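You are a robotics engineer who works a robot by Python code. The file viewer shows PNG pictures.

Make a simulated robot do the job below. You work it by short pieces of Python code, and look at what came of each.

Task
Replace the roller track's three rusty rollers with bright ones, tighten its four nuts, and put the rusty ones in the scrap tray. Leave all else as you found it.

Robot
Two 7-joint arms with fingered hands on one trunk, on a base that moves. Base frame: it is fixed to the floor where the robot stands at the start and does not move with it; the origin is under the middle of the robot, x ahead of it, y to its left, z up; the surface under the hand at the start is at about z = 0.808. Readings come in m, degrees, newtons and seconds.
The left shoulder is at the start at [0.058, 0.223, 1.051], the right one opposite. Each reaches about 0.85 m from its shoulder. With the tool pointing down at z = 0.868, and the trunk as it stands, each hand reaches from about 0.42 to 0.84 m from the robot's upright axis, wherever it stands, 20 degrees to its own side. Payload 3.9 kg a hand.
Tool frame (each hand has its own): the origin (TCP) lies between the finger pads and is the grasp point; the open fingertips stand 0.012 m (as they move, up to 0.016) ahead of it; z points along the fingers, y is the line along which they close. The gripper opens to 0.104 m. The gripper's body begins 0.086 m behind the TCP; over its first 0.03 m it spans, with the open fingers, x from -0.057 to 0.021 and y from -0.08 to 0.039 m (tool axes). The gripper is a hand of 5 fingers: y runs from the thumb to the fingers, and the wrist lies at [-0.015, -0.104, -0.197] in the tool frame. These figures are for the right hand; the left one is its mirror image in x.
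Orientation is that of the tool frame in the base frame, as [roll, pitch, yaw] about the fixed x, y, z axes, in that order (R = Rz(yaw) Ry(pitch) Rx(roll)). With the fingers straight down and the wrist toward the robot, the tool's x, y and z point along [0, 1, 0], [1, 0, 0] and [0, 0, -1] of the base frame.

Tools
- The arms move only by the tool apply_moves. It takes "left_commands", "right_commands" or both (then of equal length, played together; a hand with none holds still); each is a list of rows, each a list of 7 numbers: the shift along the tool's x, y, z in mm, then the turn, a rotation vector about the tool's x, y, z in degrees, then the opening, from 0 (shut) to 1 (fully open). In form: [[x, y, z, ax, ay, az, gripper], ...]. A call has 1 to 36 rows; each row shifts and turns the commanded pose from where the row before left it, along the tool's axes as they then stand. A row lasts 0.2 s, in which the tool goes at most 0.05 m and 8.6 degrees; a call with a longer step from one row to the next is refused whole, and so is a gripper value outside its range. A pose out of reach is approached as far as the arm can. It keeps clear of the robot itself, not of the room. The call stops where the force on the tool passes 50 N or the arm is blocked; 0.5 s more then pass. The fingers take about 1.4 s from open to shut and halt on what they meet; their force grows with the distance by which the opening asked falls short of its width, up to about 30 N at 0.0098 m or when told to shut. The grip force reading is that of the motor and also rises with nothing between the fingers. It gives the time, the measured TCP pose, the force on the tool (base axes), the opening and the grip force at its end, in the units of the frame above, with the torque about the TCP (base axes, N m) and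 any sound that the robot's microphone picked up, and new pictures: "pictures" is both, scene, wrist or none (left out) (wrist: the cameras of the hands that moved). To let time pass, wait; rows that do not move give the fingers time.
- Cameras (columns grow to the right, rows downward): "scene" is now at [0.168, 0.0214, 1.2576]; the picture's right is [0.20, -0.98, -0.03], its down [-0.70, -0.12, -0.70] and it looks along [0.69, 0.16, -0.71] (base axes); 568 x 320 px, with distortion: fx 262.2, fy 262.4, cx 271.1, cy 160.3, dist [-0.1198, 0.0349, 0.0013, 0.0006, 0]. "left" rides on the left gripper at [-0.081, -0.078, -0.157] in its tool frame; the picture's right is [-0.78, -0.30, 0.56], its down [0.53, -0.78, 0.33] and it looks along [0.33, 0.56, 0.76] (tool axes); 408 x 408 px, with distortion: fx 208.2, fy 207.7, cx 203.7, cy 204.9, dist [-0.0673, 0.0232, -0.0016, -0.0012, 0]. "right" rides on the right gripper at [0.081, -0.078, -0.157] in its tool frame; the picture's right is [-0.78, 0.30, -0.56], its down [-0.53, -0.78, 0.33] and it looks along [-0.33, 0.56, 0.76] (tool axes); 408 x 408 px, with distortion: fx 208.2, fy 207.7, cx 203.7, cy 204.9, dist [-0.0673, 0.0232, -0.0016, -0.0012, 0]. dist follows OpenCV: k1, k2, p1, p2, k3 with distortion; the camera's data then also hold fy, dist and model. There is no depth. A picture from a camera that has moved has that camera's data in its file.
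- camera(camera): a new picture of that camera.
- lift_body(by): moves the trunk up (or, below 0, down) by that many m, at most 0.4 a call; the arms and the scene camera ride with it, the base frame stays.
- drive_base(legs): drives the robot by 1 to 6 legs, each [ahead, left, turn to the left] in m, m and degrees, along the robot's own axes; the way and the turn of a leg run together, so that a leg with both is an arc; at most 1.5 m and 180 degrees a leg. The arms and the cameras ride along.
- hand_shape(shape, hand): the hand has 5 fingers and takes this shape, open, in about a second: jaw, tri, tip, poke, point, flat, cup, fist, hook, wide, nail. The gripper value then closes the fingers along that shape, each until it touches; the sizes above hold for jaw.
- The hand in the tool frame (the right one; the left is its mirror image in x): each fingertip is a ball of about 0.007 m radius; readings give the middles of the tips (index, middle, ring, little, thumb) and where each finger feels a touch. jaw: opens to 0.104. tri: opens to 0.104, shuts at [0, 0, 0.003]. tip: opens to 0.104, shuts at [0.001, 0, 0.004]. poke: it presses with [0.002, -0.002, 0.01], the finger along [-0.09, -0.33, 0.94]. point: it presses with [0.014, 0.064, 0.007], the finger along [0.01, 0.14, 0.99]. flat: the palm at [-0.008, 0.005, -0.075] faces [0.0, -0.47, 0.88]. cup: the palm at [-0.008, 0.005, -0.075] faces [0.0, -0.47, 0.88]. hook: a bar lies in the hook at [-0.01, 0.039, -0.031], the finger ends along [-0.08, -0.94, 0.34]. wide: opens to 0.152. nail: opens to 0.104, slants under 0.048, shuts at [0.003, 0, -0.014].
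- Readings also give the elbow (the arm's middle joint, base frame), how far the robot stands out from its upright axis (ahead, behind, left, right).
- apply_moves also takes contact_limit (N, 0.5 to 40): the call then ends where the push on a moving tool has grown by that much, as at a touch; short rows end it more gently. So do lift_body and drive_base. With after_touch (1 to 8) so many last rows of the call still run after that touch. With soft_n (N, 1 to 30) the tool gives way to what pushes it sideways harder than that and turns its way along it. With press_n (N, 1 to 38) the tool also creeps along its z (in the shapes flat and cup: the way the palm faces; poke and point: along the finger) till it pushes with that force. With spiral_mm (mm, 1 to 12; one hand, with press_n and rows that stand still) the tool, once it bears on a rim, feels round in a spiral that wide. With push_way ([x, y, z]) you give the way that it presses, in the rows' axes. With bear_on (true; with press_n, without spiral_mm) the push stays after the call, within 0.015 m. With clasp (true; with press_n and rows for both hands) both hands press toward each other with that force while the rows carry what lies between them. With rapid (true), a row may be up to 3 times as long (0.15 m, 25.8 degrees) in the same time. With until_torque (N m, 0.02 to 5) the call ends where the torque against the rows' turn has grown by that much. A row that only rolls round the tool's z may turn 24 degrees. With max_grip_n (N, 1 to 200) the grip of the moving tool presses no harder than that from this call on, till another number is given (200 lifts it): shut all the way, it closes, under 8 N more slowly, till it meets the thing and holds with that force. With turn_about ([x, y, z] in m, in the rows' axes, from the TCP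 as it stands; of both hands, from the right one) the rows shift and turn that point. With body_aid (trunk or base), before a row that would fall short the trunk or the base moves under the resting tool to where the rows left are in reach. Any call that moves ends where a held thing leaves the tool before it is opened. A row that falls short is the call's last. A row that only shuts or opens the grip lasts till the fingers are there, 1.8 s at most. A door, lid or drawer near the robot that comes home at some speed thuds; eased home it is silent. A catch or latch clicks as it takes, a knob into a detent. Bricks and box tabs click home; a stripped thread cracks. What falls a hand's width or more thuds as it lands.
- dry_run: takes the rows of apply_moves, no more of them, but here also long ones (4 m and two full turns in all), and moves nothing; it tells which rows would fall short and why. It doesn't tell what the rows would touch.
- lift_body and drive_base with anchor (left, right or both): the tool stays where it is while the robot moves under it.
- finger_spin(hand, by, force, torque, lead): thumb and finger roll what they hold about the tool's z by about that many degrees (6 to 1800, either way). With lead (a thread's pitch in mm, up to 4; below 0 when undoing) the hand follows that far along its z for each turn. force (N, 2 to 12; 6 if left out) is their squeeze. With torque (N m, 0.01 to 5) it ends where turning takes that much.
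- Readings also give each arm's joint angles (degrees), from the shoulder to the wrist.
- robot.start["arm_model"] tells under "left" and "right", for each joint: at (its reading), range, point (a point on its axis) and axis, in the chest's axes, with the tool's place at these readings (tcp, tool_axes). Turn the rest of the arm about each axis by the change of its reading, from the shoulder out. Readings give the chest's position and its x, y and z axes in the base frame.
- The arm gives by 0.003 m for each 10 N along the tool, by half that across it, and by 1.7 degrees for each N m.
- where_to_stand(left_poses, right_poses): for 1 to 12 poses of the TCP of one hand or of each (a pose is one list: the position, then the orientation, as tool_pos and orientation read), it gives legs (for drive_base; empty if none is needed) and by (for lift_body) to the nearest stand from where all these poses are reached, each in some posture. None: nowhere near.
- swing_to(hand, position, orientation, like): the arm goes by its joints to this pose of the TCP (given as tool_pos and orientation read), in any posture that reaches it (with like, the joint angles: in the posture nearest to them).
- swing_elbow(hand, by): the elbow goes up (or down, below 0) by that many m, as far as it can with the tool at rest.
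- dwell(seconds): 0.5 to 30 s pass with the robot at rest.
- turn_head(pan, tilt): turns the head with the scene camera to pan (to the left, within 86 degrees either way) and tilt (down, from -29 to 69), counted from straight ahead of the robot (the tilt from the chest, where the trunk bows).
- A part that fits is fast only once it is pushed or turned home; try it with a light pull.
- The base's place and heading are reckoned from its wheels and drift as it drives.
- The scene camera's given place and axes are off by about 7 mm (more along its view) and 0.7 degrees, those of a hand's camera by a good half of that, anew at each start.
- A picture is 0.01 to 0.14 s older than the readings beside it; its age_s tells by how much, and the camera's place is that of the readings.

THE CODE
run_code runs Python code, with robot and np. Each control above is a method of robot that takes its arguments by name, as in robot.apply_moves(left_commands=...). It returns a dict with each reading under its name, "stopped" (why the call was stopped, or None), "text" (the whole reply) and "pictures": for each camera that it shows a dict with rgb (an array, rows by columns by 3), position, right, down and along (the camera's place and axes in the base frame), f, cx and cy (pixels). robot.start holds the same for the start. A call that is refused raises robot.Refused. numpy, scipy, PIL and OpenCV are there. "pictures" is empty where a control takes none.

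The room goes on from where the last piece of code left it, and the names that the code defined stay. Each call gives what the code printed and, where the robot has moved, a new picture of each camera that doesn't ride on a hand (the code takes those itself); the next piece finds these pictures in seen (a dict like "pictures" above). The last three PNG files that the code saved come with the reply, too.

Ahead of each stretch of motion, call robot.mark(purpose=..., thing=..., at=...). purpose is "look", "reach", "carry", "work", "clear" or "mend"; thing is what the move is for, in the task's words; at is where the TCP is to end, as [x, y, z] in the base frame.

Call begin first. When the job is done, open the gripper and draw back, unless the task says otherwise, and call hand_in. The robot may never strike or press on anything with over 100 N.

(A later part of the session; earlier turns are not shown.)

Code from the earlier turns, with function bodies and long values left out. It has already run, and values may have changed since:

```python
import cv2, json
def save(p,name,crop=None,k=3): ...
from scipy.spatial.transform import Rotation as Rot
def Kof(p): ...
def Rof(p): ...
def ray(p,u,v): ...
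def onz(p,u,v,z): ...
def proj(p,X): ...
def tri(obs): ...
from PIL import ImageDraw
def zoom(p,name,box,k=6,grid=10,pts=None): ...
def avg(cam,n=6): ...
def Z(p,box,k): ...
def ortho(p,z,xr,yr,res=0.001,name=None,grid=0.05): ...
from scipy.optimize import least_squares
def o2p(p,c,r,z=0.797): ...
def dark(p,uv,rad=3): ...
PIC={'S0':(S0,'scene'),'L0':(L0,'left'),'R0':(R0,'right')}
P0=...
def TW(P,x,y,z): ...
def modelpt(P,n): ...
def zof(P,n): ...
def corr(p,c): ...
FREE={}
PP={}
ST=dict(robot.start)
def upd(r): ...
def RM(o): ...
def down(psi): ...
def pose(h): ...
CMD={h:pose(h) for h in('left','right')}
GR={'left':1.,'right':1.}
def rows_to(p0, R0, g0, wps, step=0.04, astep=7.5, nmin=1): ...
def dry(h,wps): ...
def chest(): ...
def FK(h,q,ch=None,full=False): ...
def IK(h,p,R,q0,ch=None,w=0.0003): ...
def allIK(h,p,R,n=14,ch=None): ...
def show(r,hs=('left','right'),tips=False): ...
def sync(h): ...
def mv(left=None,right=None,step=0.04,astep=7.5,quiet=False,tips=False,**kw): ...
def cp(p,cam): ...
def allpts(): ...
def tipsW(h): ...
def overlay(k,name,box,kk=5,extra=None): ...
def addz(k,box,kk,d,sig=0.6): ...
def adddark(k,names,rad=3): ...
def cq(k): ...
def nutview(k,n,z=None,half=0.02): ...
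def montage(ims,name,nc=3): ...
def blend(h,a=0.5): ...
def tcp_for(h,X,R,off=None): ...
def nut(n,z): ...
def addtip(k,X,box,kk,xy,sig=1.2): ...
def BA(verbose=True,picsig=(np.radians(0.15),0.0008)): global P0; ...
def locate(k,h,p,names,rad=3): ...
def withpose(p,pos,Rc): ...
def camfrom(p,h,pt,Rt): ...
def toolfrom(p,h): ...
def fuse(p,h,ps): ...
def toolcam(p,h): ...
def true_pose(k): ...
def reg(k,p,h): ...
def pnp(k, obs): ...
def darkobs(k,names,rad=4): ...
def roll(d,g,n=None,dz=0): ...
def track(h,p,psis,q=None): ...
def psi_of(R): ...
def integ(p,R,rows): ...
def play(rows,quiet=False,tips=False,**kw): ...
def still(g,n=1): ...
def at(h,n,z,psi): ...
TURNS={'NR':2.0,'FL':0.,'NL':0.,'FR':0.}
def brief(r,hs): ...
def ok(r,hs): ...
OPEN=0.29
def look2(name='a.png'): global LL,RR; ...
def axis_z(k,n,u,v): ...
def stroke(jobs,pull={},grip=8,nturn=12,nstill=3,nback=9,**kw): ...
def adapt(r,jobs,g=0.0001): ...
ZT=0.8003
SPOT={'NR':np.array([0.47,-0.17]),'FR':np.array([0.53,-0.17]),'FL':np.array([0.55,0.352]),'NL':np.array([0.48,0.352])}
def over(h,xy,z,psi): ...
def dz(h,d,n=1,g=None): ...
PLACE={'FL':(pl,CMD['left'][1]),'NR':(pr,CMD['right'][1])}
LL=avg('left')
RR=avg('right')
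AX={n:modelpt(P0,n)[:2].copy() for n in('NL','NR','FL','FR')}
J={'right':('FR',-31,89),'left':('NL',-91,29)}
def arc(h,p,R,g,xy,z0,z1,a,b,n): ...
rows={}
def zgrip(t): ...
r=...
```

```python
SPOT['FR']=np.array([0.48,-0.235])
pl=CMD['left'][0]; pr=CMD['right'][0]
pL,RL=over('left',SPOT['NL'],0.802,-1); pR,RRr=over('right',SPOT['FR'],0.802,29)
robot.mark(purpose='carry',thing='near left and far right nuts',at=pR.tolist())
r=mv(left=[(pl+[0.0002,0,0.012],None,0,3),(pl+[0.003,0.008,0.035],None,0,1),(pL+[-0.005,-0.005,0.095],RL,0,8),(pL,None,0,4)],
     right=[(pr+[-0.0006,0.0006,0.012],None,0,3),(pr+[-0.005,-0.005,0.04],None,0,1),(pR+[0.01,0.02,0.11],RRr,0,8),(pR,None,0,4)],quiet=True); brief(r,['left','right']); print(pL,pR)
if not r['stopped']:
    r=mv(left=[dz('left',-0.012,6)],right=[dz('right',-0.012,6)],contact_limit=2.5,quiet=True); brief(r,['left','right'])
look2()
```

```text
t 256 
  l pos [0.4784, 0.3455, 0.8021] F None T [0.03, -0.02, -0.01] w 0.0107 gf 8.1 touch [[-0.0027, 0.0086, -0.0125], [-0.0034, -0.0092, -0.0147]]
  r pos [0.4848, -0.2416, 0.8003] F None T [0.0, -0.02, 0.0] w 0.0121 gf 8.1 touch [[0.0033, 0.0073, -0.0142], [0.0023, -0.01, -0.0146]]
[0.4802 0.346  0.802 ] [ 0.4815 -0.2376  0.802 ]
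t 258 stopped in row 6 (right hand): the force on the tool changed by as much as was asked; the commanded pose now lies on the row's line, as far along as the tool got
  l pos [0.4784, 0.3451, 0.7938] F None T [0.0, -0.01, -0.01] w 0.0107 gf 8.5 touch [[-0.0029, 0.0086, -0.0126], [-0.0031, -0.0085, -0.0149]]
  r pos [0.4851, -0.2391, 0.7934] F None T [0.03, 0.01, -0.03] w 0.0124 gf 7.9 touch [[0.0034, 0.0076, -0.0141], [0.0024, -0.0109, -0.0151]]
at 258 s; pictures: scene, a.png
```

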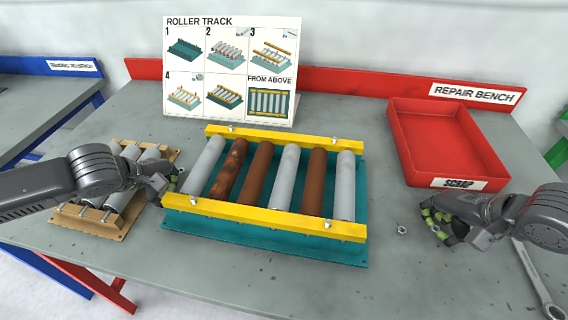

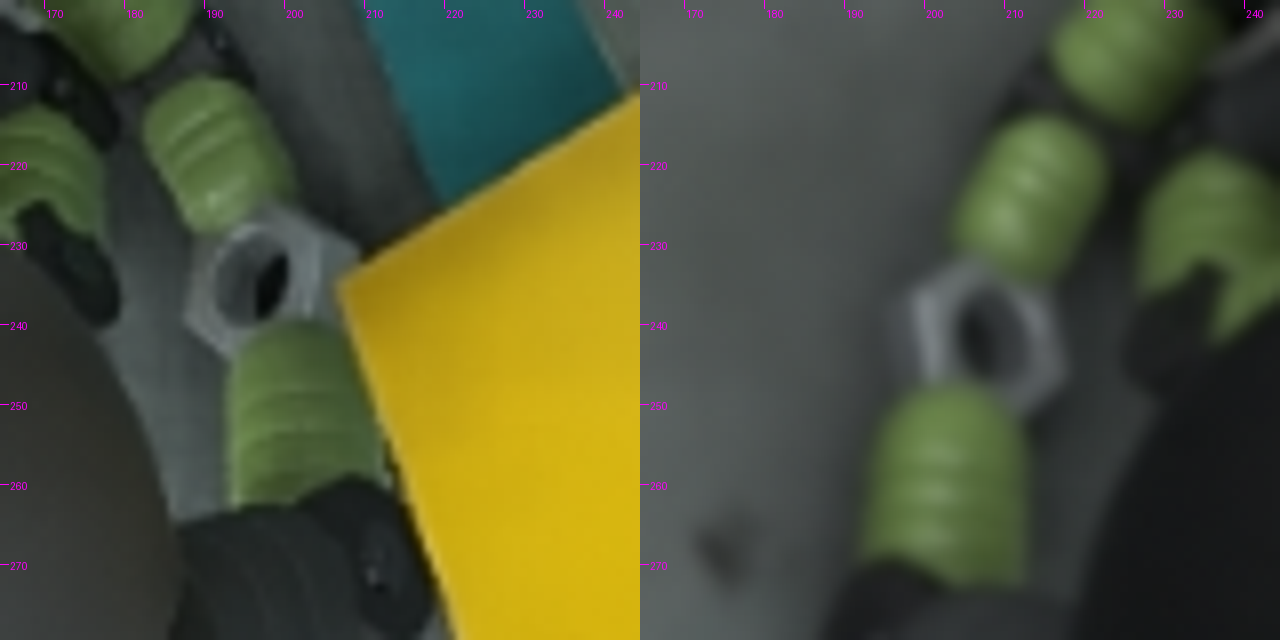

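```python
pl=CMD['left'][0]+[0,0,0.0003]; pr=CMD['right'][0]+[0,0,0.0003]
robot.mark(purpose='clear',thing='near left and far right nuts',at=(pr+[0,0,0.13]).tolist())
r=mv(left=[(pl,None,OPEN,1),(pl+[0,0,0.03],None,OPEN,1),(pl+[-0.005,-0.005,0.135],None,OPEN,3)],right=[(pr,None,OPEN,1),(pr+[0,0,0.03],None,OPEN,1),(pr+[0.02,0.03,0.135],down(15),OPEN,3)],quiet=True); brief(r,['left','right'])
PLACE.update(NL=(pl,down(-1)),FR=(pr,down(29)))
reg('L11',avg('left'),'left'); reg('R19',avg('right'),'right'); S5=avg('scene')
def cyl_lines(q,A,B,rad,n=12):
    A=np.array(A);B=np.array(B); d=(B-A)/np.linalg.norm(B-A); v=q['position']-A; v-=d*(v@d); L=np.linalg.norm(v); v/=L; w=np.cross(d,v)
    out=[]
    for s_ in(1,-1):
        o=rad*(v*rad/L+s_*w*np.sqrt(1-(rad/L)**2)); out.append(np.array([A+o+(B-A)*t for t in np.linspace(0,1,n)]))
    for E in(A,B): out.append(np.array([E+rad*(v*np.cos(t)+w*np.sin(t)) for t in np.linspace(0,2*np.pi,33)]))
    return out
def box_lines(c,ex,ey,z0,z1):
    C=[np.array([*(np.array(c)+a*np.array(ex)+b*np.array(ey)),0]) for a,b in((1,1),(1,-1),(-1,-1),(-1,1))]; out=[]
    for i in range(4):
        for z in(z0,z1): out.append(np.linspace(C[i]+[0,0,z],C[(i+1)%4]+[0,0,z],12))
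        out.append(np.linspace(C[i]+[0,0,z0],C[i]+[0,0,z1],2))
    return out
def draw(q,lines,name,box=(0,0,408,408),kk=3,col=(255,0,0)):
    im=zoom(q,None,box,kk,20); d=ImageDraw.Draw(im)
    for Ln in lines:
        Ln=Ln[((Ln-q['position'])@q['along'])>0.05]
        if len(Ln)<2: continue
        c=(Ln-q['position'])@Rof(q).T; Ln=Ln[np.hypot(c[:,0],c[:,1])/c[:,2]<1.7]
        if len(Ln)<2: continue
        uv=(proj(q,Ln)-box[:2]+.5)*kk; d.line([tuple(x) for x in uv],fill=col)
    if name: im.save(name)
    return im
def edgefit(items,x0,model,rng=3.0):
    # items: list of pictures; model(x,q)->list of polylines; moves each sample to the strongest colour edge nearby
    x=np.array(x0,float)
    for it in range(3):
        data=[]
        for q,mask in items:
            im=cv2.GaussianBlur(q['rgb'].astype(np.float32),(0,0),0.7)
            for j,Ln in enumerate(model(x,q)):
                if (((Ln-q['position'])@q['along'])<0.05).any(): continue
                uv=proj(q,Ln); t=np.gradient(uv,axis=0); t/=np.linalg.norm(t,axis=1)[:,None]; nn=np.c_[-t[:,1],t[:,0]]
                for i in range(len(uv)):
                    if not(6<uv[i,0]<im.shape[1]-6 and 6<uv[i,1]<im.shape[0]-6) or (mask and mask(*uv[i])): continue
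                    s_=np.arange(-rng,rng+.01,.25); P=(uv[i]+s_[:,None]*nn[i]).astype(np.float32)
                    v=cv2.remap(im,P[None,:,0],P[None,:,1],cv2.INTER_CUBIC)[0]; g=np.linalg.norm(np.gradient(v,axis=0),axis=1); k=g.argmax()
                    if 0<k<len(s_)-1 and g[k]>2.5: data.append((id(q),j,i,P[k],nn[i]))
        def f(x):
            M={id(q):[proj(q,L_) for L_ in model(x,q)] for q,_ in items}
            return np.array([(M[a][j][i]-P)@n_ for a,j,i,P,n_ in data])
        so=least_squares(f,x,x_scale=1e-3,loss='cauchy',f_scale=0.5); x=so.x
    print('n',len(data),'med',np.median(np.abs(so.fun)).round(2)); return x
def rollers(x,q,sil=True):
    rad,za,pitch,y0=x[:4]; out=[]
    for i in range(6):
        y=y0+(2.5-i)*pitch; Ls=cyl_lines(q,TW(P0,-0.06 if sil else -0.094,y,za),TW(P0,0.08 if sil else 0.094,y,za),rad); out+=Ls[:2] if sil else Ls
    return out
hmL=lambda u,v:(u<222 and v>155 and v<420-0.5*u+10); hmR=lambda u,v:(u>183 and v>160)
xr=edgefit([(cq('S0'),lambda u,v:u>335 and v<165),(cq('L0'),hmL),(cq('R0'),hmR),(cq('L3'),hmL),(cq('L2'),hmL),(cq('R1'),hmR)],[0.02,0.857,0.062,0],rollers); print(xr)
def bars(zlo): return sum([box_lines(TW(P0,s_*P0['sx'],0,0)[:2],(TW(P0,P0['bw'],0,0)-TW(P0,0,0,0))[:2],(TW(P0,0,P0['bl'],0)-TW(P0,0,0,0))[:2],zlo,P0['zb']) for s_ in(1,-1)],[])
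for k,n in(('L3','a.png'),('L9','b.png')): draw(cq(k),rollers(xr,cq(k),False)+bars(0.8625),n)
overlay('L11','c.png',(0,0,408,408),3)
```

```text
t 261 
  l pos [0.4724, 0.3412, 0.9286] F None T [0.0, 0.0, -0.01] w 0.0305 gf 0.0 touch []
  r pos [0.5072, -0.2078, 0.9287] F None T [0.0, 0.0, -0.01] w 0.0294 gf 0.1 touch []
n 613 med 0.26
[ 0.0201  0.8551  0.0621 -0.    ]
at 261 s; pictures: scene, a.png, b.png, c.png
```

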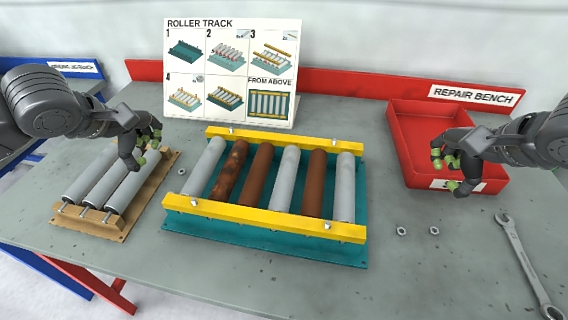

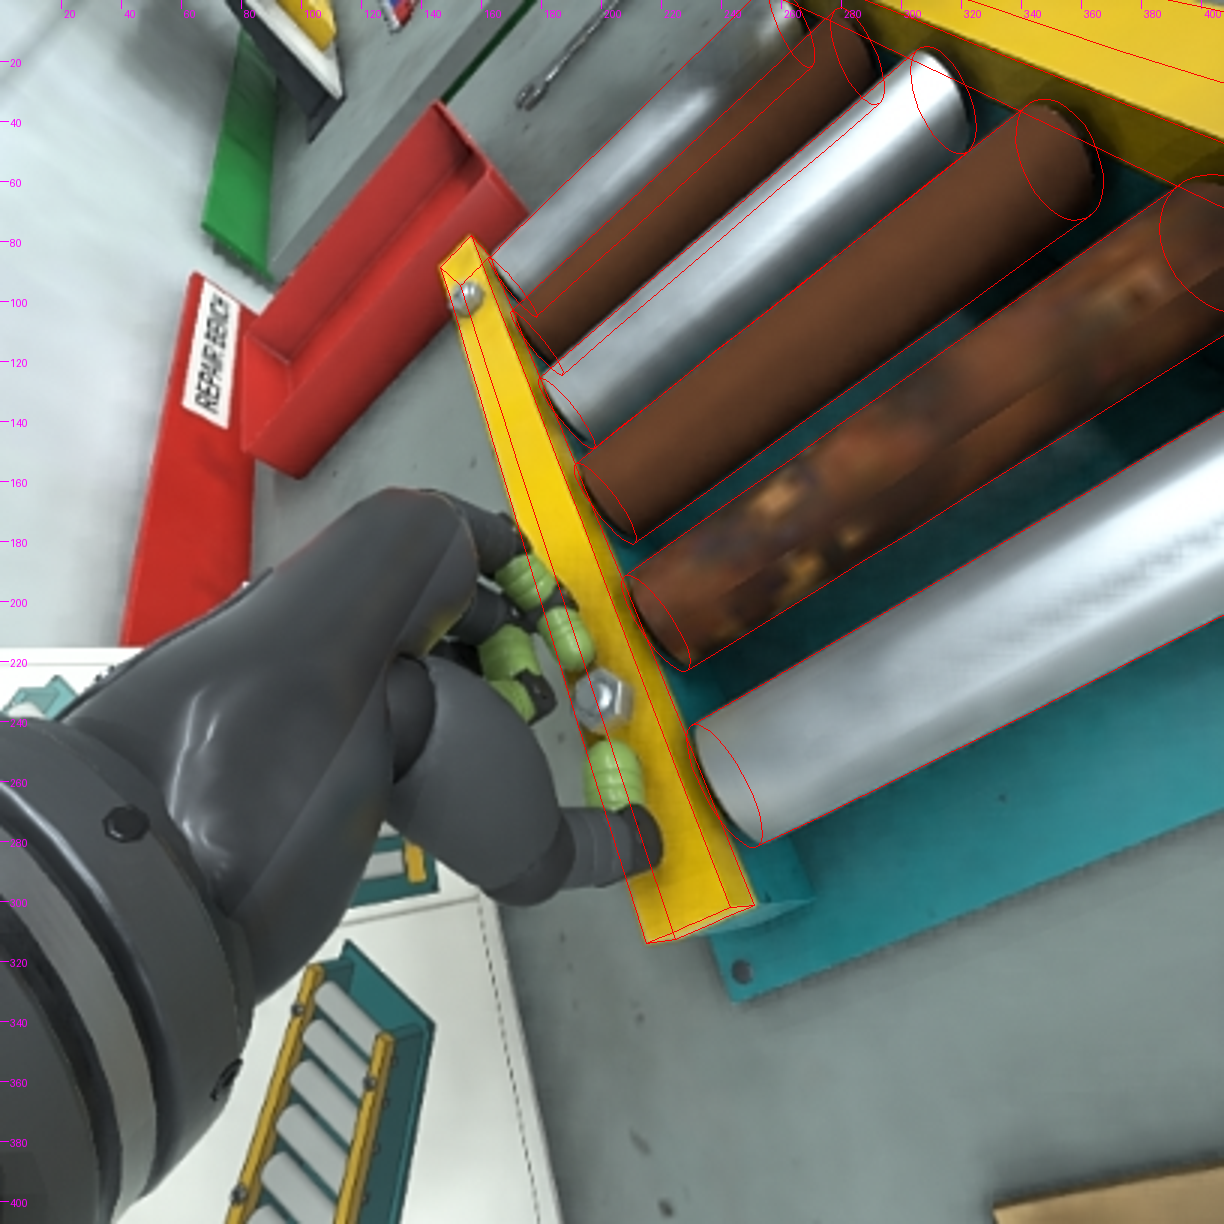

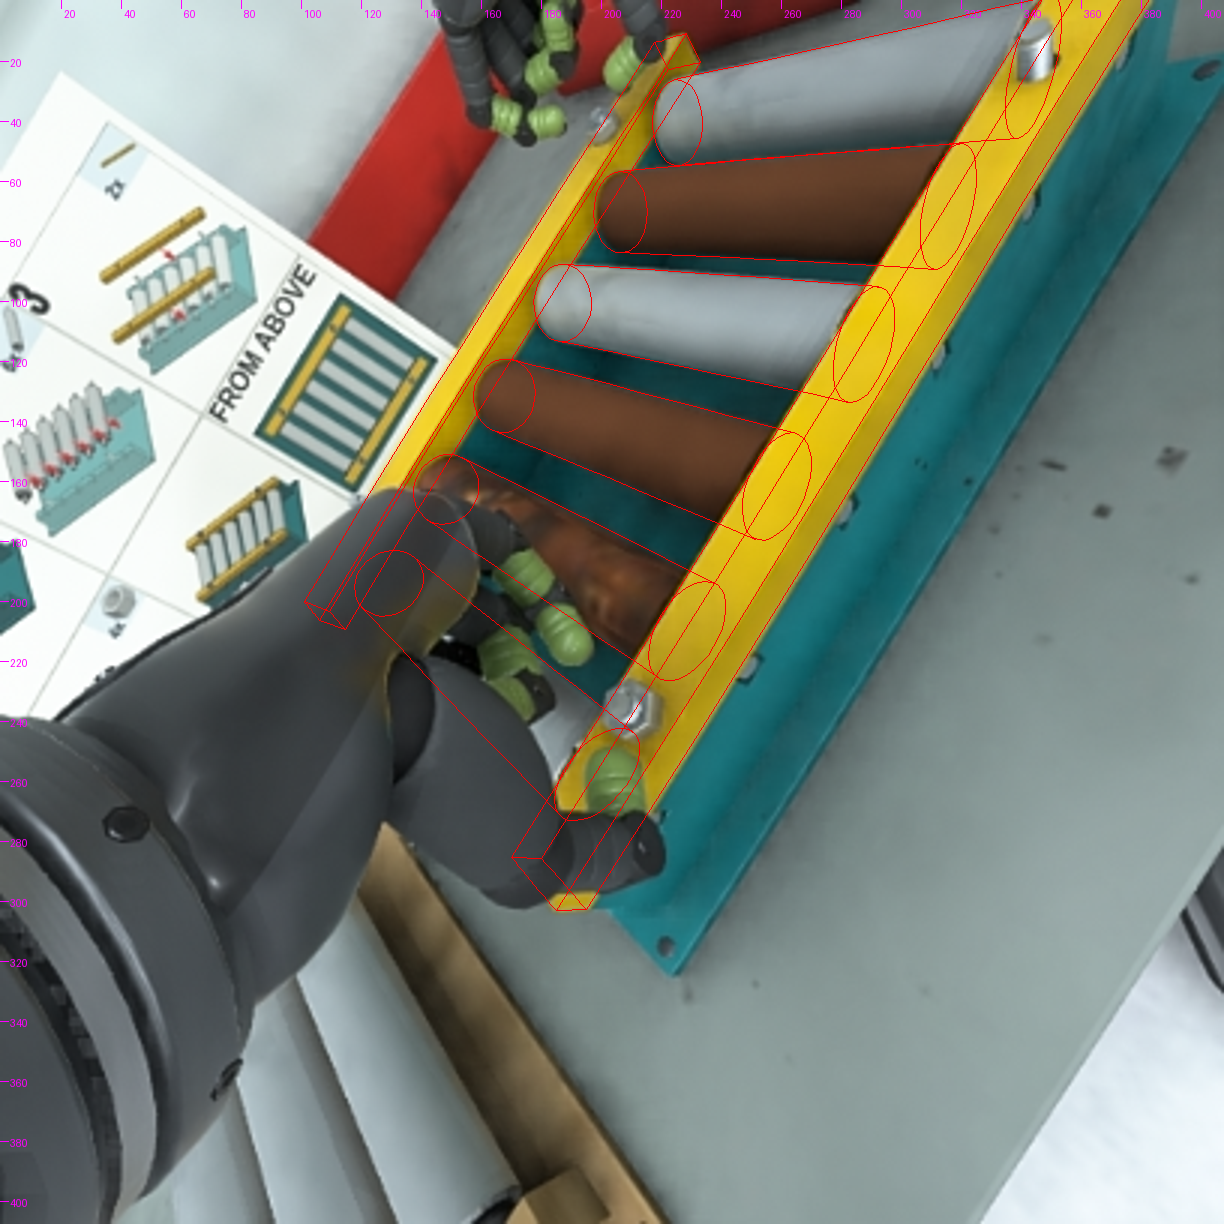

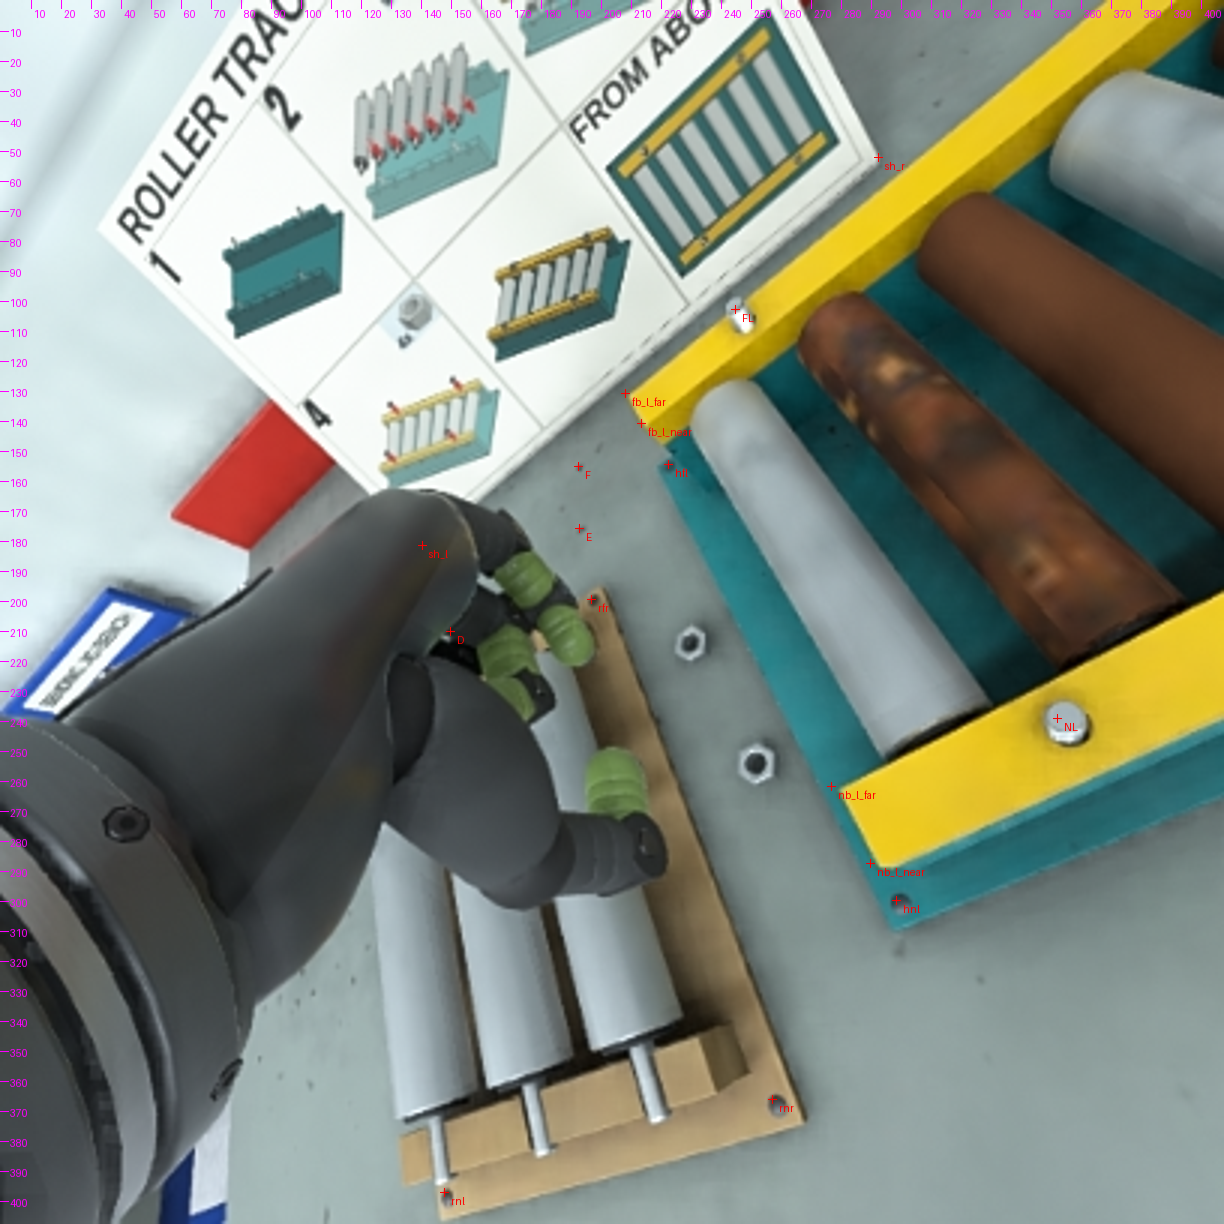

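```python
print(pnp('L11',darkobs('L11',['E','F','rfr','hnl','rnr','hfl'],3)),true_pose('L11')[0],CMD['left'][0])
CMD['left']=(true_pose('L11')[0],down(-1)); blend('right',0.5)
robot.mark(purpose='reach',thing='near bar',at=[0.4166,0.111,0.905])
r=upd(robot.hand_shape(shape='tri',hand='left')); r=upd(robot.hand_shape(shape='tri',hand='right')); GR.update(left=1.,right=1.)
YAW=np.degrees(P0['yaw']); RB=down(YAW)
cN=TW(P0,-P0['sx'],0,0.905); cF=TW(P0,P0['sx'],0,0.905)
r=mv(left=[(cN+[0.015,0.06,0.03],RB,0.6,5),(cN,RB,0.43,3)],right=[((0.58,-0.13,0.95),RB,0.43,6)],tips=True)
reg('L12',avg('left'),'left'); print(pnp('L12',darkobs('L12',['G','H','I','hnr','hnl'],3)),true_pose('L12')[0],CMD['left'][0])
draw(cq('L12'),bars(0.8625),'a.png')
zoom(PIC['L11'][0],'b.png',(335,222,375,258),20)
```

```text
[[-0.1, -0.1], [-0.1, -0.1], [-0.0, -0.2], [0.2, 0.5], [-0.2, -0.1]] [0.4723 0.3411 0.9302] [0.4734 0.3401 0.9291]
t 265.0 stopped: None
left tool_pos=[0.4168, 0.1101, 0.9027] orientation=[179.8, -0.3, 88.5] contact_force=[0.1, -0.1, 0.3] torque=[-0.02, 0.01, 0.02] grip_width=0.0467 grip_force=0.0
  tips [[-0.0092, 0.0299, 0.0039], [0.0096, 0.0303, 0.0042], [0.0248, -0.0067, -0.0561], [0.0364, -0.008, -0.0618], [-0.0006, -0.031, 0.002]] q [120.8, 42.1, -99.8, 136.0, 66.5, -84.1, 94.7]
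right tool_pos=[0.5793, -0.1314, 0.9486] orientation=[-179.6, 0.1, 88.4] contact_force=[-0.4, 0.2, -0.2] torque=[0.0, 0.0, -0.02] grip_width=0.0419 grip_force=0.2
  tips [[0.0088, 0.0284, 0.0039], [-0.0089, 0.029, 0.0044], [-0.0254, -0.0069, -0.0563], [-0.0359, -0.008, -0.0629], [-0.0006, -0.0277, 0.0029]] q [97.6, 34.7, -68.9, 100.4, 58.3, -93.2, 60.3]
  | left joints allow a turn about the tool's z of: [250.0, -120.0]
  | right joints allow a turn about the tool's z of: [120.0, -140.0]
[[-0.0, -0.0], [0.0, -0.0], [-0.1, -0.3], [-0.0, 0.2]] [0.4177 0.1097 0.9032] [0.4166 0.1109 0.905 ]
at 265 s; pictures: scene, a.png, b.png
```

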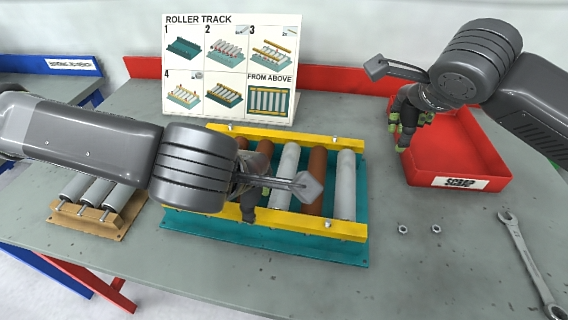

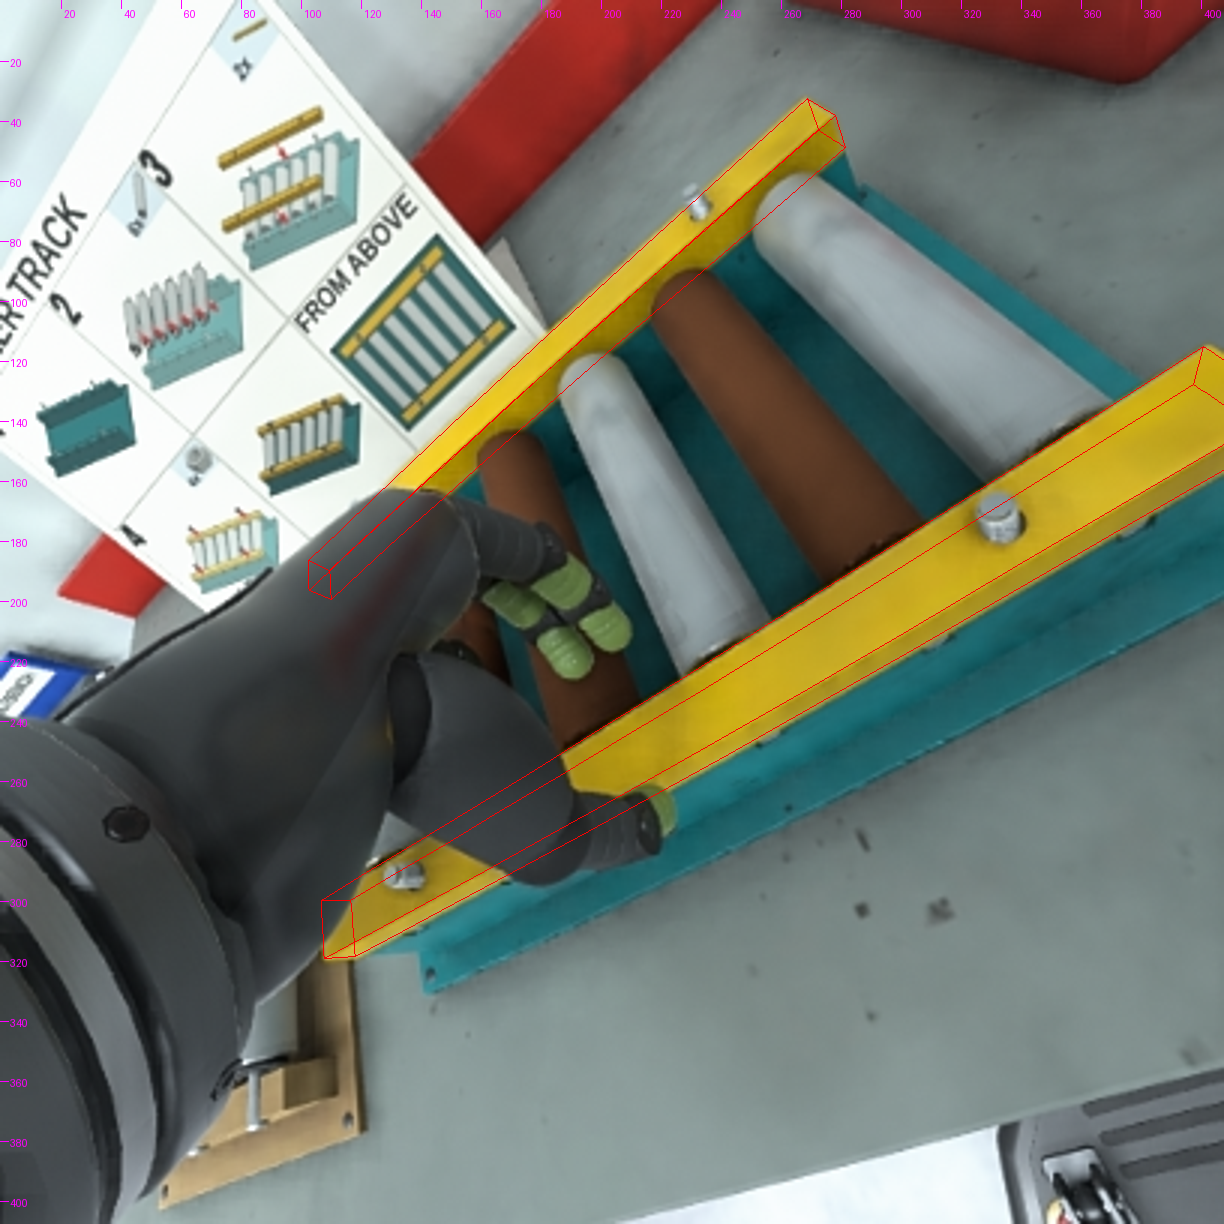

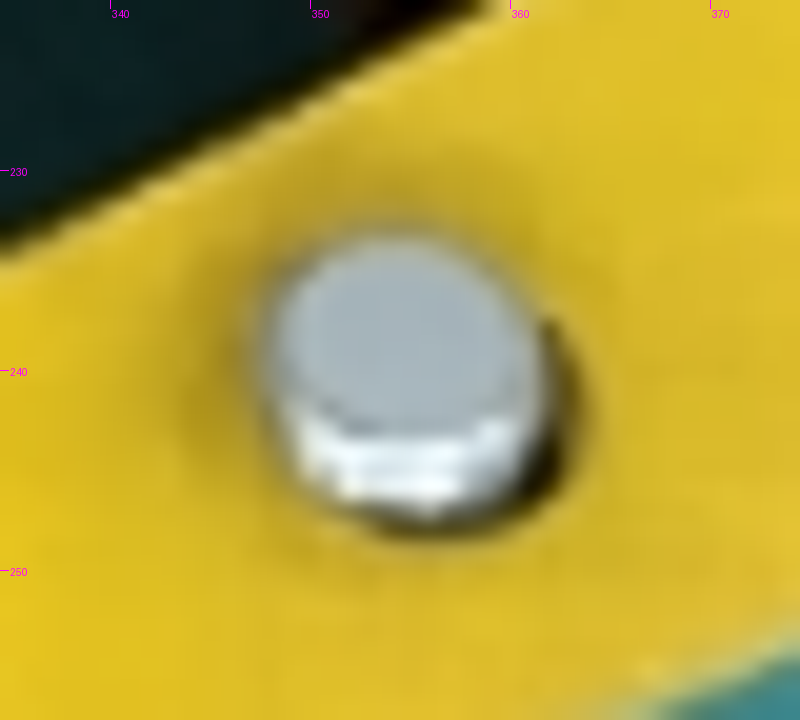

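```python
CMD['left']=(true_pose('L12')[0],CMD['left'][1])
gN=TW(P0,-P0['sx'],-0.0003,0.8755)
robot.mark(purpose='reach',thing='near bar',at=gN.tolist())
r=mv(left=[(gN+[0,0,0.014],RB,0.43,1),(gN,RB,0.43,2),(gN,RB,0.43,1),(gN,RB,0,1),(gN,RB,0,2)],max_grip_n=22,tips=True)
reg('L13',avg('left'),'left'); print(pnp('L13',darkobs('L13',['G','H','I','hnr','hnl'],3)),true_pose('L13'),CMD['left'][0])
draw(cq('L13'),bars(0.8625),'a.png')
```

```text
t 267.9 stopped: None
left tool_pos=[0.4154, 0.1106, 0.8743] orientation=[179.8, -0.3, 88.4] contact_force=[0.4, 0.4, 0.2] torque=[-0.02, -0.01, -0.04] grip_width=0.0207 grip_force=15.9
  tips [[-0.0077, 0.0169, 0.0035], [0.0091, 0.0167, 0.0041], [0.0258, -0.0072, -0.063], [0.0358, -0.0066, -0.068], [0.0005, -0.0181, 0.0029]] q [118.1, 41.6, -103.9, 137.1, 60.8, -82.4, 97.7]
  | left_mean force: [0.33, 0.49, 0.23]
  | left_touch: [[-0.0079, 0.0127, 0.0045], [0.009, 0.0131, 0.0036], -, -, [-0.0002, -0.0134, 0.0028]]
  | right_mean force: [-0.04, -0.13, 0.0]
  | left joints allow a turn about the tool's z of: [250.0, -120.0]
[[-0.0, -0.1], [0.2, 0.2], [-0.1, -0.4], [-0.2, 0.3]] (array([0.4157, 0.1098, 0.8757]), array([[ 0.0253,  0.9997,  0.0052],
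       [ 0.9997, -0.0253,  0.0059],
       [ 0.006 ,  0.005 , -1.    ]])) [0.4166 0.1106 0.8755]
at 268 s; pictures: scene, a.png
```

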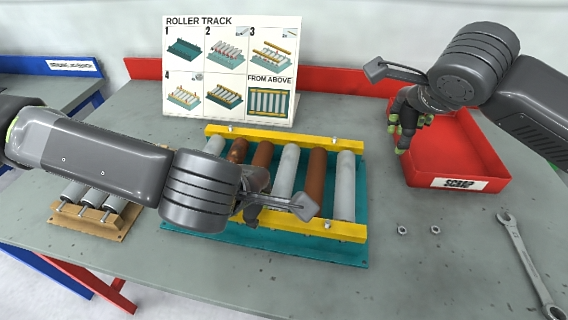

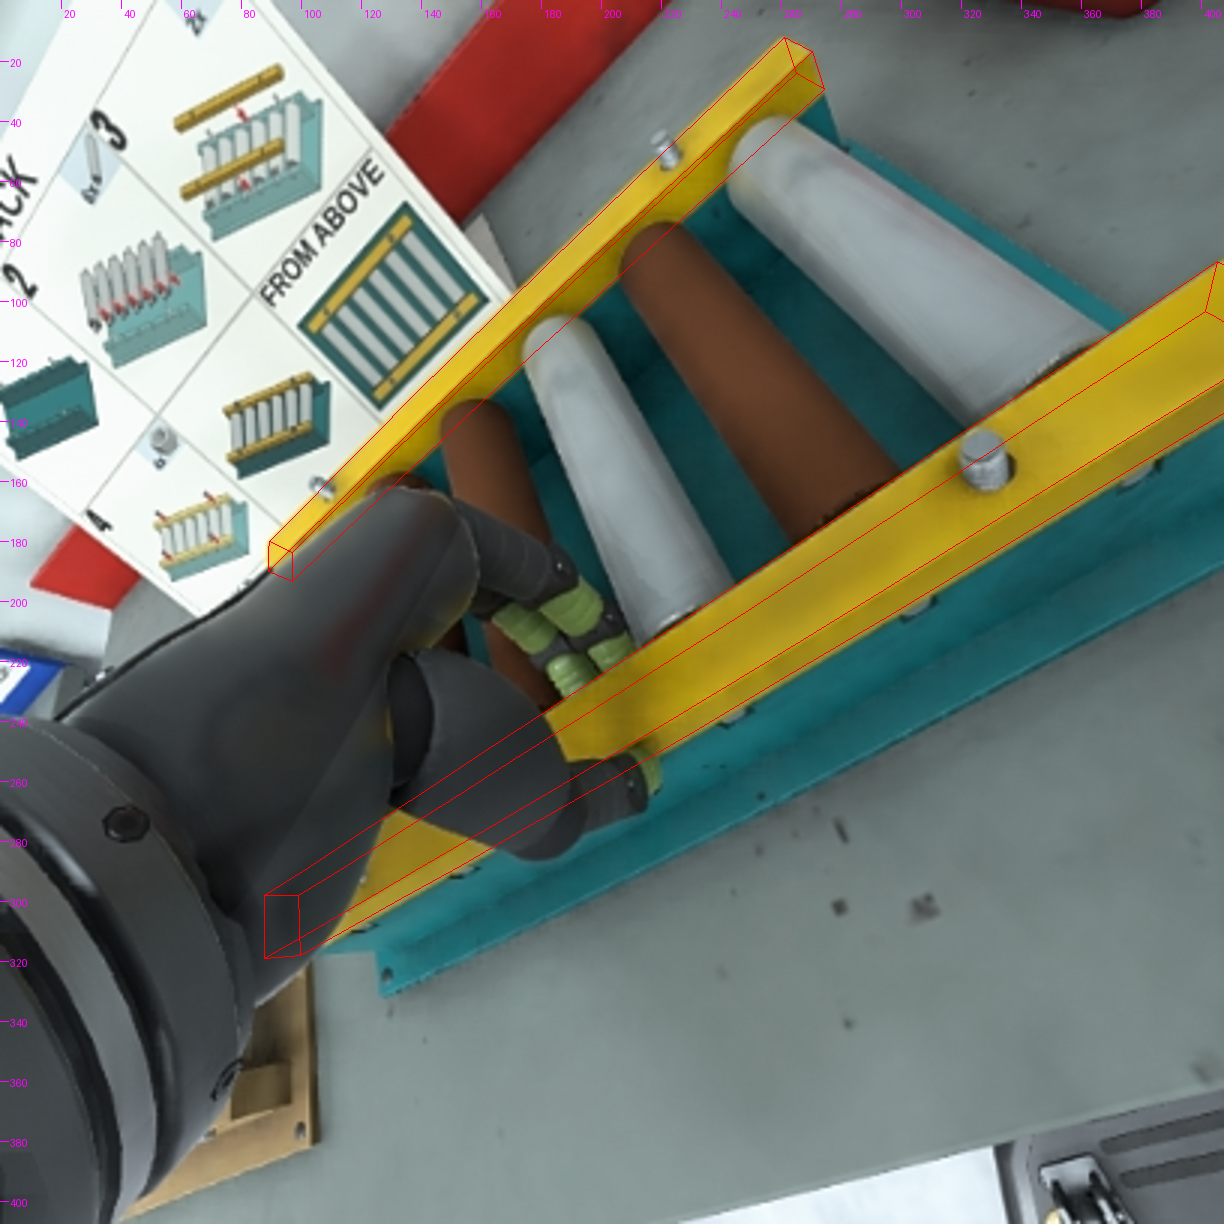

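```python
robot.mark(purpose='carry',thing='near bar',at=(gN+[0,0,0.045]).tolist())
r=mv(left=[(gN+[0,0,0.03],RB,0,6),(gN+[0,0,0.045],RB,0,2),(gN+[0,0,0.045],RB,0,2)],contact_limit=18,tips=True)
reg('L14',avg('left'),'left'); print(pnp('L14',darkobs('L14',['G','H','I','hnr','hnl'],3)),true_pose('L14')[0],CMD['left'][0])
def barlines(c,yaw,z1,th=0.016):
    ex=P0['bw']*np.array([np.cos(yaw),np.sin(yaw)]); ey=P0['bl']*np.array([-np.sin(yaw),np.cos(yaw)]); return box_lines(c[:2],ex,ey,z1-th,z1)
draw(cq('L14'),barlines(gN,P0['yaw'],P0['zb']+0.045),'a.png')
```

```text
t 270.3 stopped: None
left tool_pos=[0.4158, 0.1102, 0.9209] orientation=[179.8, -0.3, 88.5] contact_force=[0.1, 0.2, -5.3] torque=[0.0, 0.03, -0.01] grip_width=0.0181 grip_force=21.2
  tips [[-0.0091, 0.0165, 0.0044], [0.0091, 0.0167, 0.0041], [0.0255, -0.0049, -0.0659], [0.0366, -0.006, -0.0707], [0.0005, -0.0181, 0.0029]] q [123.0, 42.5, -98.5, 135.6, 69.8, -84.4, 93.5]
  | left_mean force: [0.06, -0.16, -4.27]
  | left_touch: [[-0.0092, 0.0128, 0.0035], [0.0082, 0.0128, 0.0045], -, -, [0.0003, -0.013, 0.0013]]
  | right_mean force: [0.22, 0.05, -0.48]
  | left joints allow a turn about the tool's z of: [250.0, -120.0]
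[[-0.0, -0.1], [-0.1, 0.1], [0.0, -0.1], [-0.1, 0.3]] [0.4158 0.1103 0.9214] [0.4166 0.1106 0.9205]
at 270 s; pictures: scene, a.png
```

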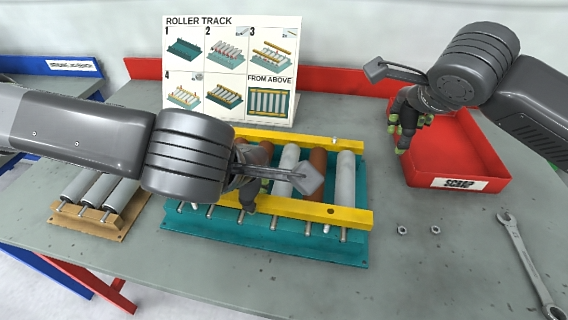

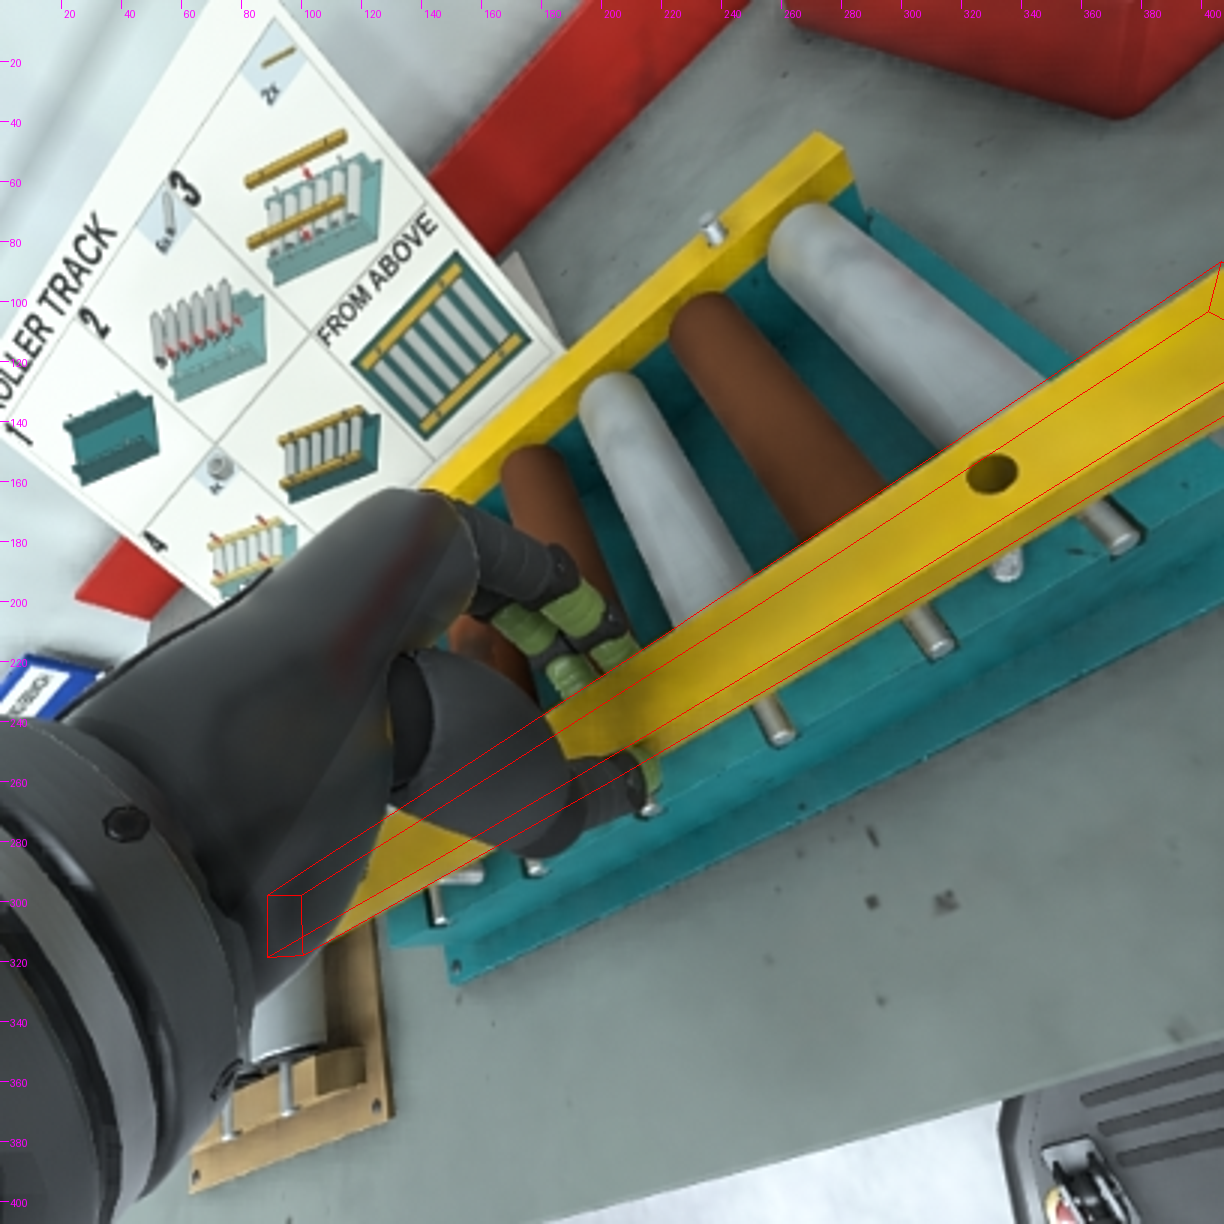

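```python
q=cq('L14'); print('edge',onz(q,610/3,1222/3,ZT),onz(q,1222/3,1035/3,ZT),onz(cq('L0'),408,306,ZT),onz(cq('L0'),170,377,ZT))
print('plate edge',onz(q,455/3,985/3,0.809),onz(q,1222/3,605/3,0.809))
for n in('rnl','rnr','rfr'): print(n,FREE[n])
for p in((0.33,0.18),(0.335,0.17),(0.345,0.17)):
    print(p,dry('left',[((*p,0.92),RB),((*p,0.8134),RB)]).split('\n')[0])
print(dry('right',[(cF+[0,0,0.02],RB),(cF-[0,0,0.03],RB),(cF+[0,0,0.03],RB),((0.365,-0.17,0.93),RB),((0.365,-0.17,0.8134),RB)]).split('\n')[0])
print(onz(cq('S0'),556,314,0.805),onz(cq('S0'),505,215,0.805))
```

```text
edge [0.2744 0.259  0.8003] [0.275  0.0176 0.8003] [0.2811 0.3009 0.8003] [0.2963 0.8091 0.8003]
plate edge [0.39   0.3164 0.809 ] [ 0.3806 -0.0661  0.809 ]
rnl [0.3577 0.5896 0.806 ]
rnr [0.3527 0.3956 0.806 ]
rfr [0.6157 0.3895 0.806 ]
(0.33, 0.18) left hand would fall short: row 1, 2 (row 1: joint 4 at its end (1 is at the shoulder); short by 0.062 m and 0.0 degrees; the last pose is in reach with the trunk moved by 0.1 m; with body_aid the robot looks for a place from which the rows are in reach)
(0.335, 0.17) left hand would fall short: row 1, 2 (row 1: joint 4 at its end (1 is at the shoulder); short by 0.052 m and 0.0 degrees; the last pose is in reach with the trunk moved by 0.1 m; with body_aid the robot looks for a place from which the rows are in reach)
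(0.345, 0.17) left hand would fall short: row 1, 2 (row 1: joint 4 at its end (1 is at the shoulder); short by 0.043 m and 0.0 degrees; the last pose is in reach with the trunk moved by 0.1 m; with body_aid the robot looks for a place from which the rows are in reach)
right hand would fall short: row 4, 5 (row 4: joint 4 at its end (1 is at the shoulder); short by 0.019 m and 0.0 degrees; the last pose is in reach with the trunk moved by 0.05 m; with body_aid the robot looks for a place from which the rows are in reach)
[ 0.3487 -0.3999  0.805 ] [ 0.5403 -0.401   0.805 ]
at 270 s; pictures: scene
```

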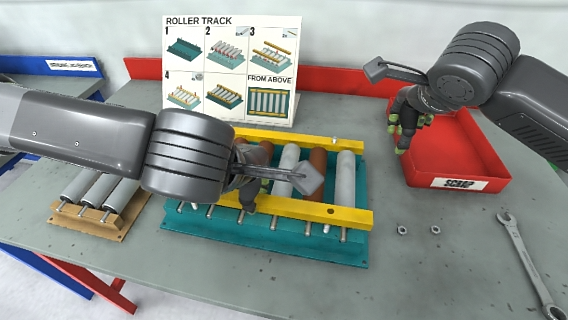

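```python
print(FREE['sh_r'],FREE['sh_l'])
for p in((0.33,0.03),(0.335,0.0),(0.335,0.03)):
    print(p,dry('left',[((*p,0.91),RB),((*p,0.8134),RB)]).split('\n')[0],IK('left',np.array([*p,0.8134]),RB,np.array(ST['left_joint angles']))[0].round(0))
for p in((0.712,0.02),(0.712,0.01)):
    print(p,dry('right',[(cF+[0,0,0.02],RB),(cF-[0,0,0.03],RB),(cF+[0,0,0.02],RB),((*p,0.92),RB),((*p,0.8134),RB)]).split('\n')[0],IK('right',np.array([*p,0.8134]),RB,np.array(ST['right_joint angles']))[0].round(0))
# tray corners
sz=Z(cq('S0'),(370,80),6); l3=Z(cq('L3'),(0,0),3)
for n,o in {'near-left':[sz(290,552),l3(490,167)],'near-right':[sz(857,592),l3(440,101)],'far-left':[sz(130,103),l3(243,447)],'far-right':[sz(552,142),l3(243,337)]}.items(): print(n,*tri(o))
print('foot',onz(*sz(232,640),ZT),onz(*sz(772,685),ZT),onz(*l3(300,479),ZT))
```

```text
[0.7641 0.0963 0.8062] [0.7707 0.5159 0.8057]
(0.33, 0.03) every row is in reach [ 113.   16. -110.  142.   55.  -92.  129.]
(0.335, 0.0) every row is in reach [ 113.   10. -109.  137.   57.  -91.  129.]
(0.335, 0.03) every row is in reach [ 112.   16. -110.  141.   54.  -92.  127.]
(0.712, 0.02) every row is in reach [ 92.  -2. -81.  45.  49. -67.  53.]
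(0.712, 0.01) every row is in reach [ 92.   0. -81.  47.  49. -67.  53.]
near-left [ 0.5923 -0.2045  0.8547] [0.7, 0.7]
near-right [ 0.603  -0.413   0.8545] [1.7, 1.7]
far-left [ 0.8928 -0.1842  0.8587] [0.2, 0.2]
far-right [ 0.9098 -0.3996  0.854 ] [2.1, 2.1]
foot [ 0.5946 -0.2014  0.8003] [ 0.6048 -0.4141  0.8003] [ 0.9008 -0.1939  0.8003]
at 270 s; pictures: scene
```

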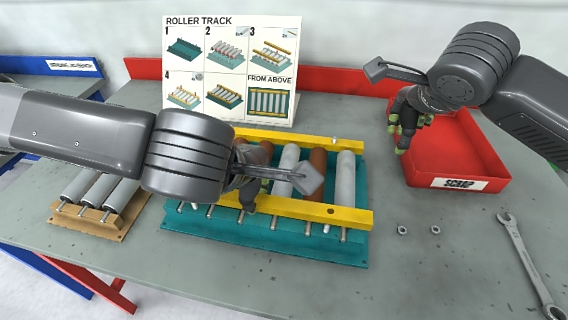

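```python
BN=np.array([0.333,0.01,0.8134]); BF=np.array([0.713,0.025,0.8134])
robot.mark(purpose='carry',thing='near bar',at=BN.tolist())
r=mv(left=[(BN+[0.012,0.015,0.10],RB,0,4),(BN+[0,0,0.06],RB,0,2),(BN+[0,0,0.008],RB,0,3)],right=[(cF+[-0.01,-0.03,0.025],RB,0.43,6),(cF,RB,0.43,3)],quiet=True); brief(r,['left','right'])
r=mv(left=[(BN+[0,0,-0.005],RB,0,6)],contact_limit=3.5,quiet=True); brief(r,['left']); print(r['left_contact_force'])
reg('R20',avg('right'),'right'); reg('L15',avg('left'),'left')
draw(cp(*PIC['R20']),bars(0.8625)[12:]+rollers(xr,cp(*PIC['R20']),False),'a.png'); save(PIC['L15'][0],'b.png',k=2)
```

```text
t 273 
  l pos [0.3324, 0.0128, 0.8197] F None T [0.02, 0.03, 0.03] w 0.0191 gf 21.9 touch [[-0.0077, 0.0125, 0.0041], [0.0094, 0.0129, 0.0047], [0.0004, -0.0135, 0.0036]]
  r pos [0.6367, 0.1037, 0.9044] F None T [-0.02, 0.0, -0.01] w 0.0447 gf 0.0 touch []
t 274 stopped in row 5 (left hand): the force on the tool changed by as much as was asked; the commanded pose now lies on the row's line, as far along as the tool got
  l pos [0.3327, 0.0118, 0.8152] F None T [-0.03, 0.01, 0.04] w 0.0193 gf 22.1 touch [[-0.0083, 0.0127, 0.0047], [0.0085, 0.0134, 0.003], [0.0006, -0.0124, 0.0022]]
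[0.9, -0.1, -2.8]
at 274 s; pictures: scene, a.png, b.png
```

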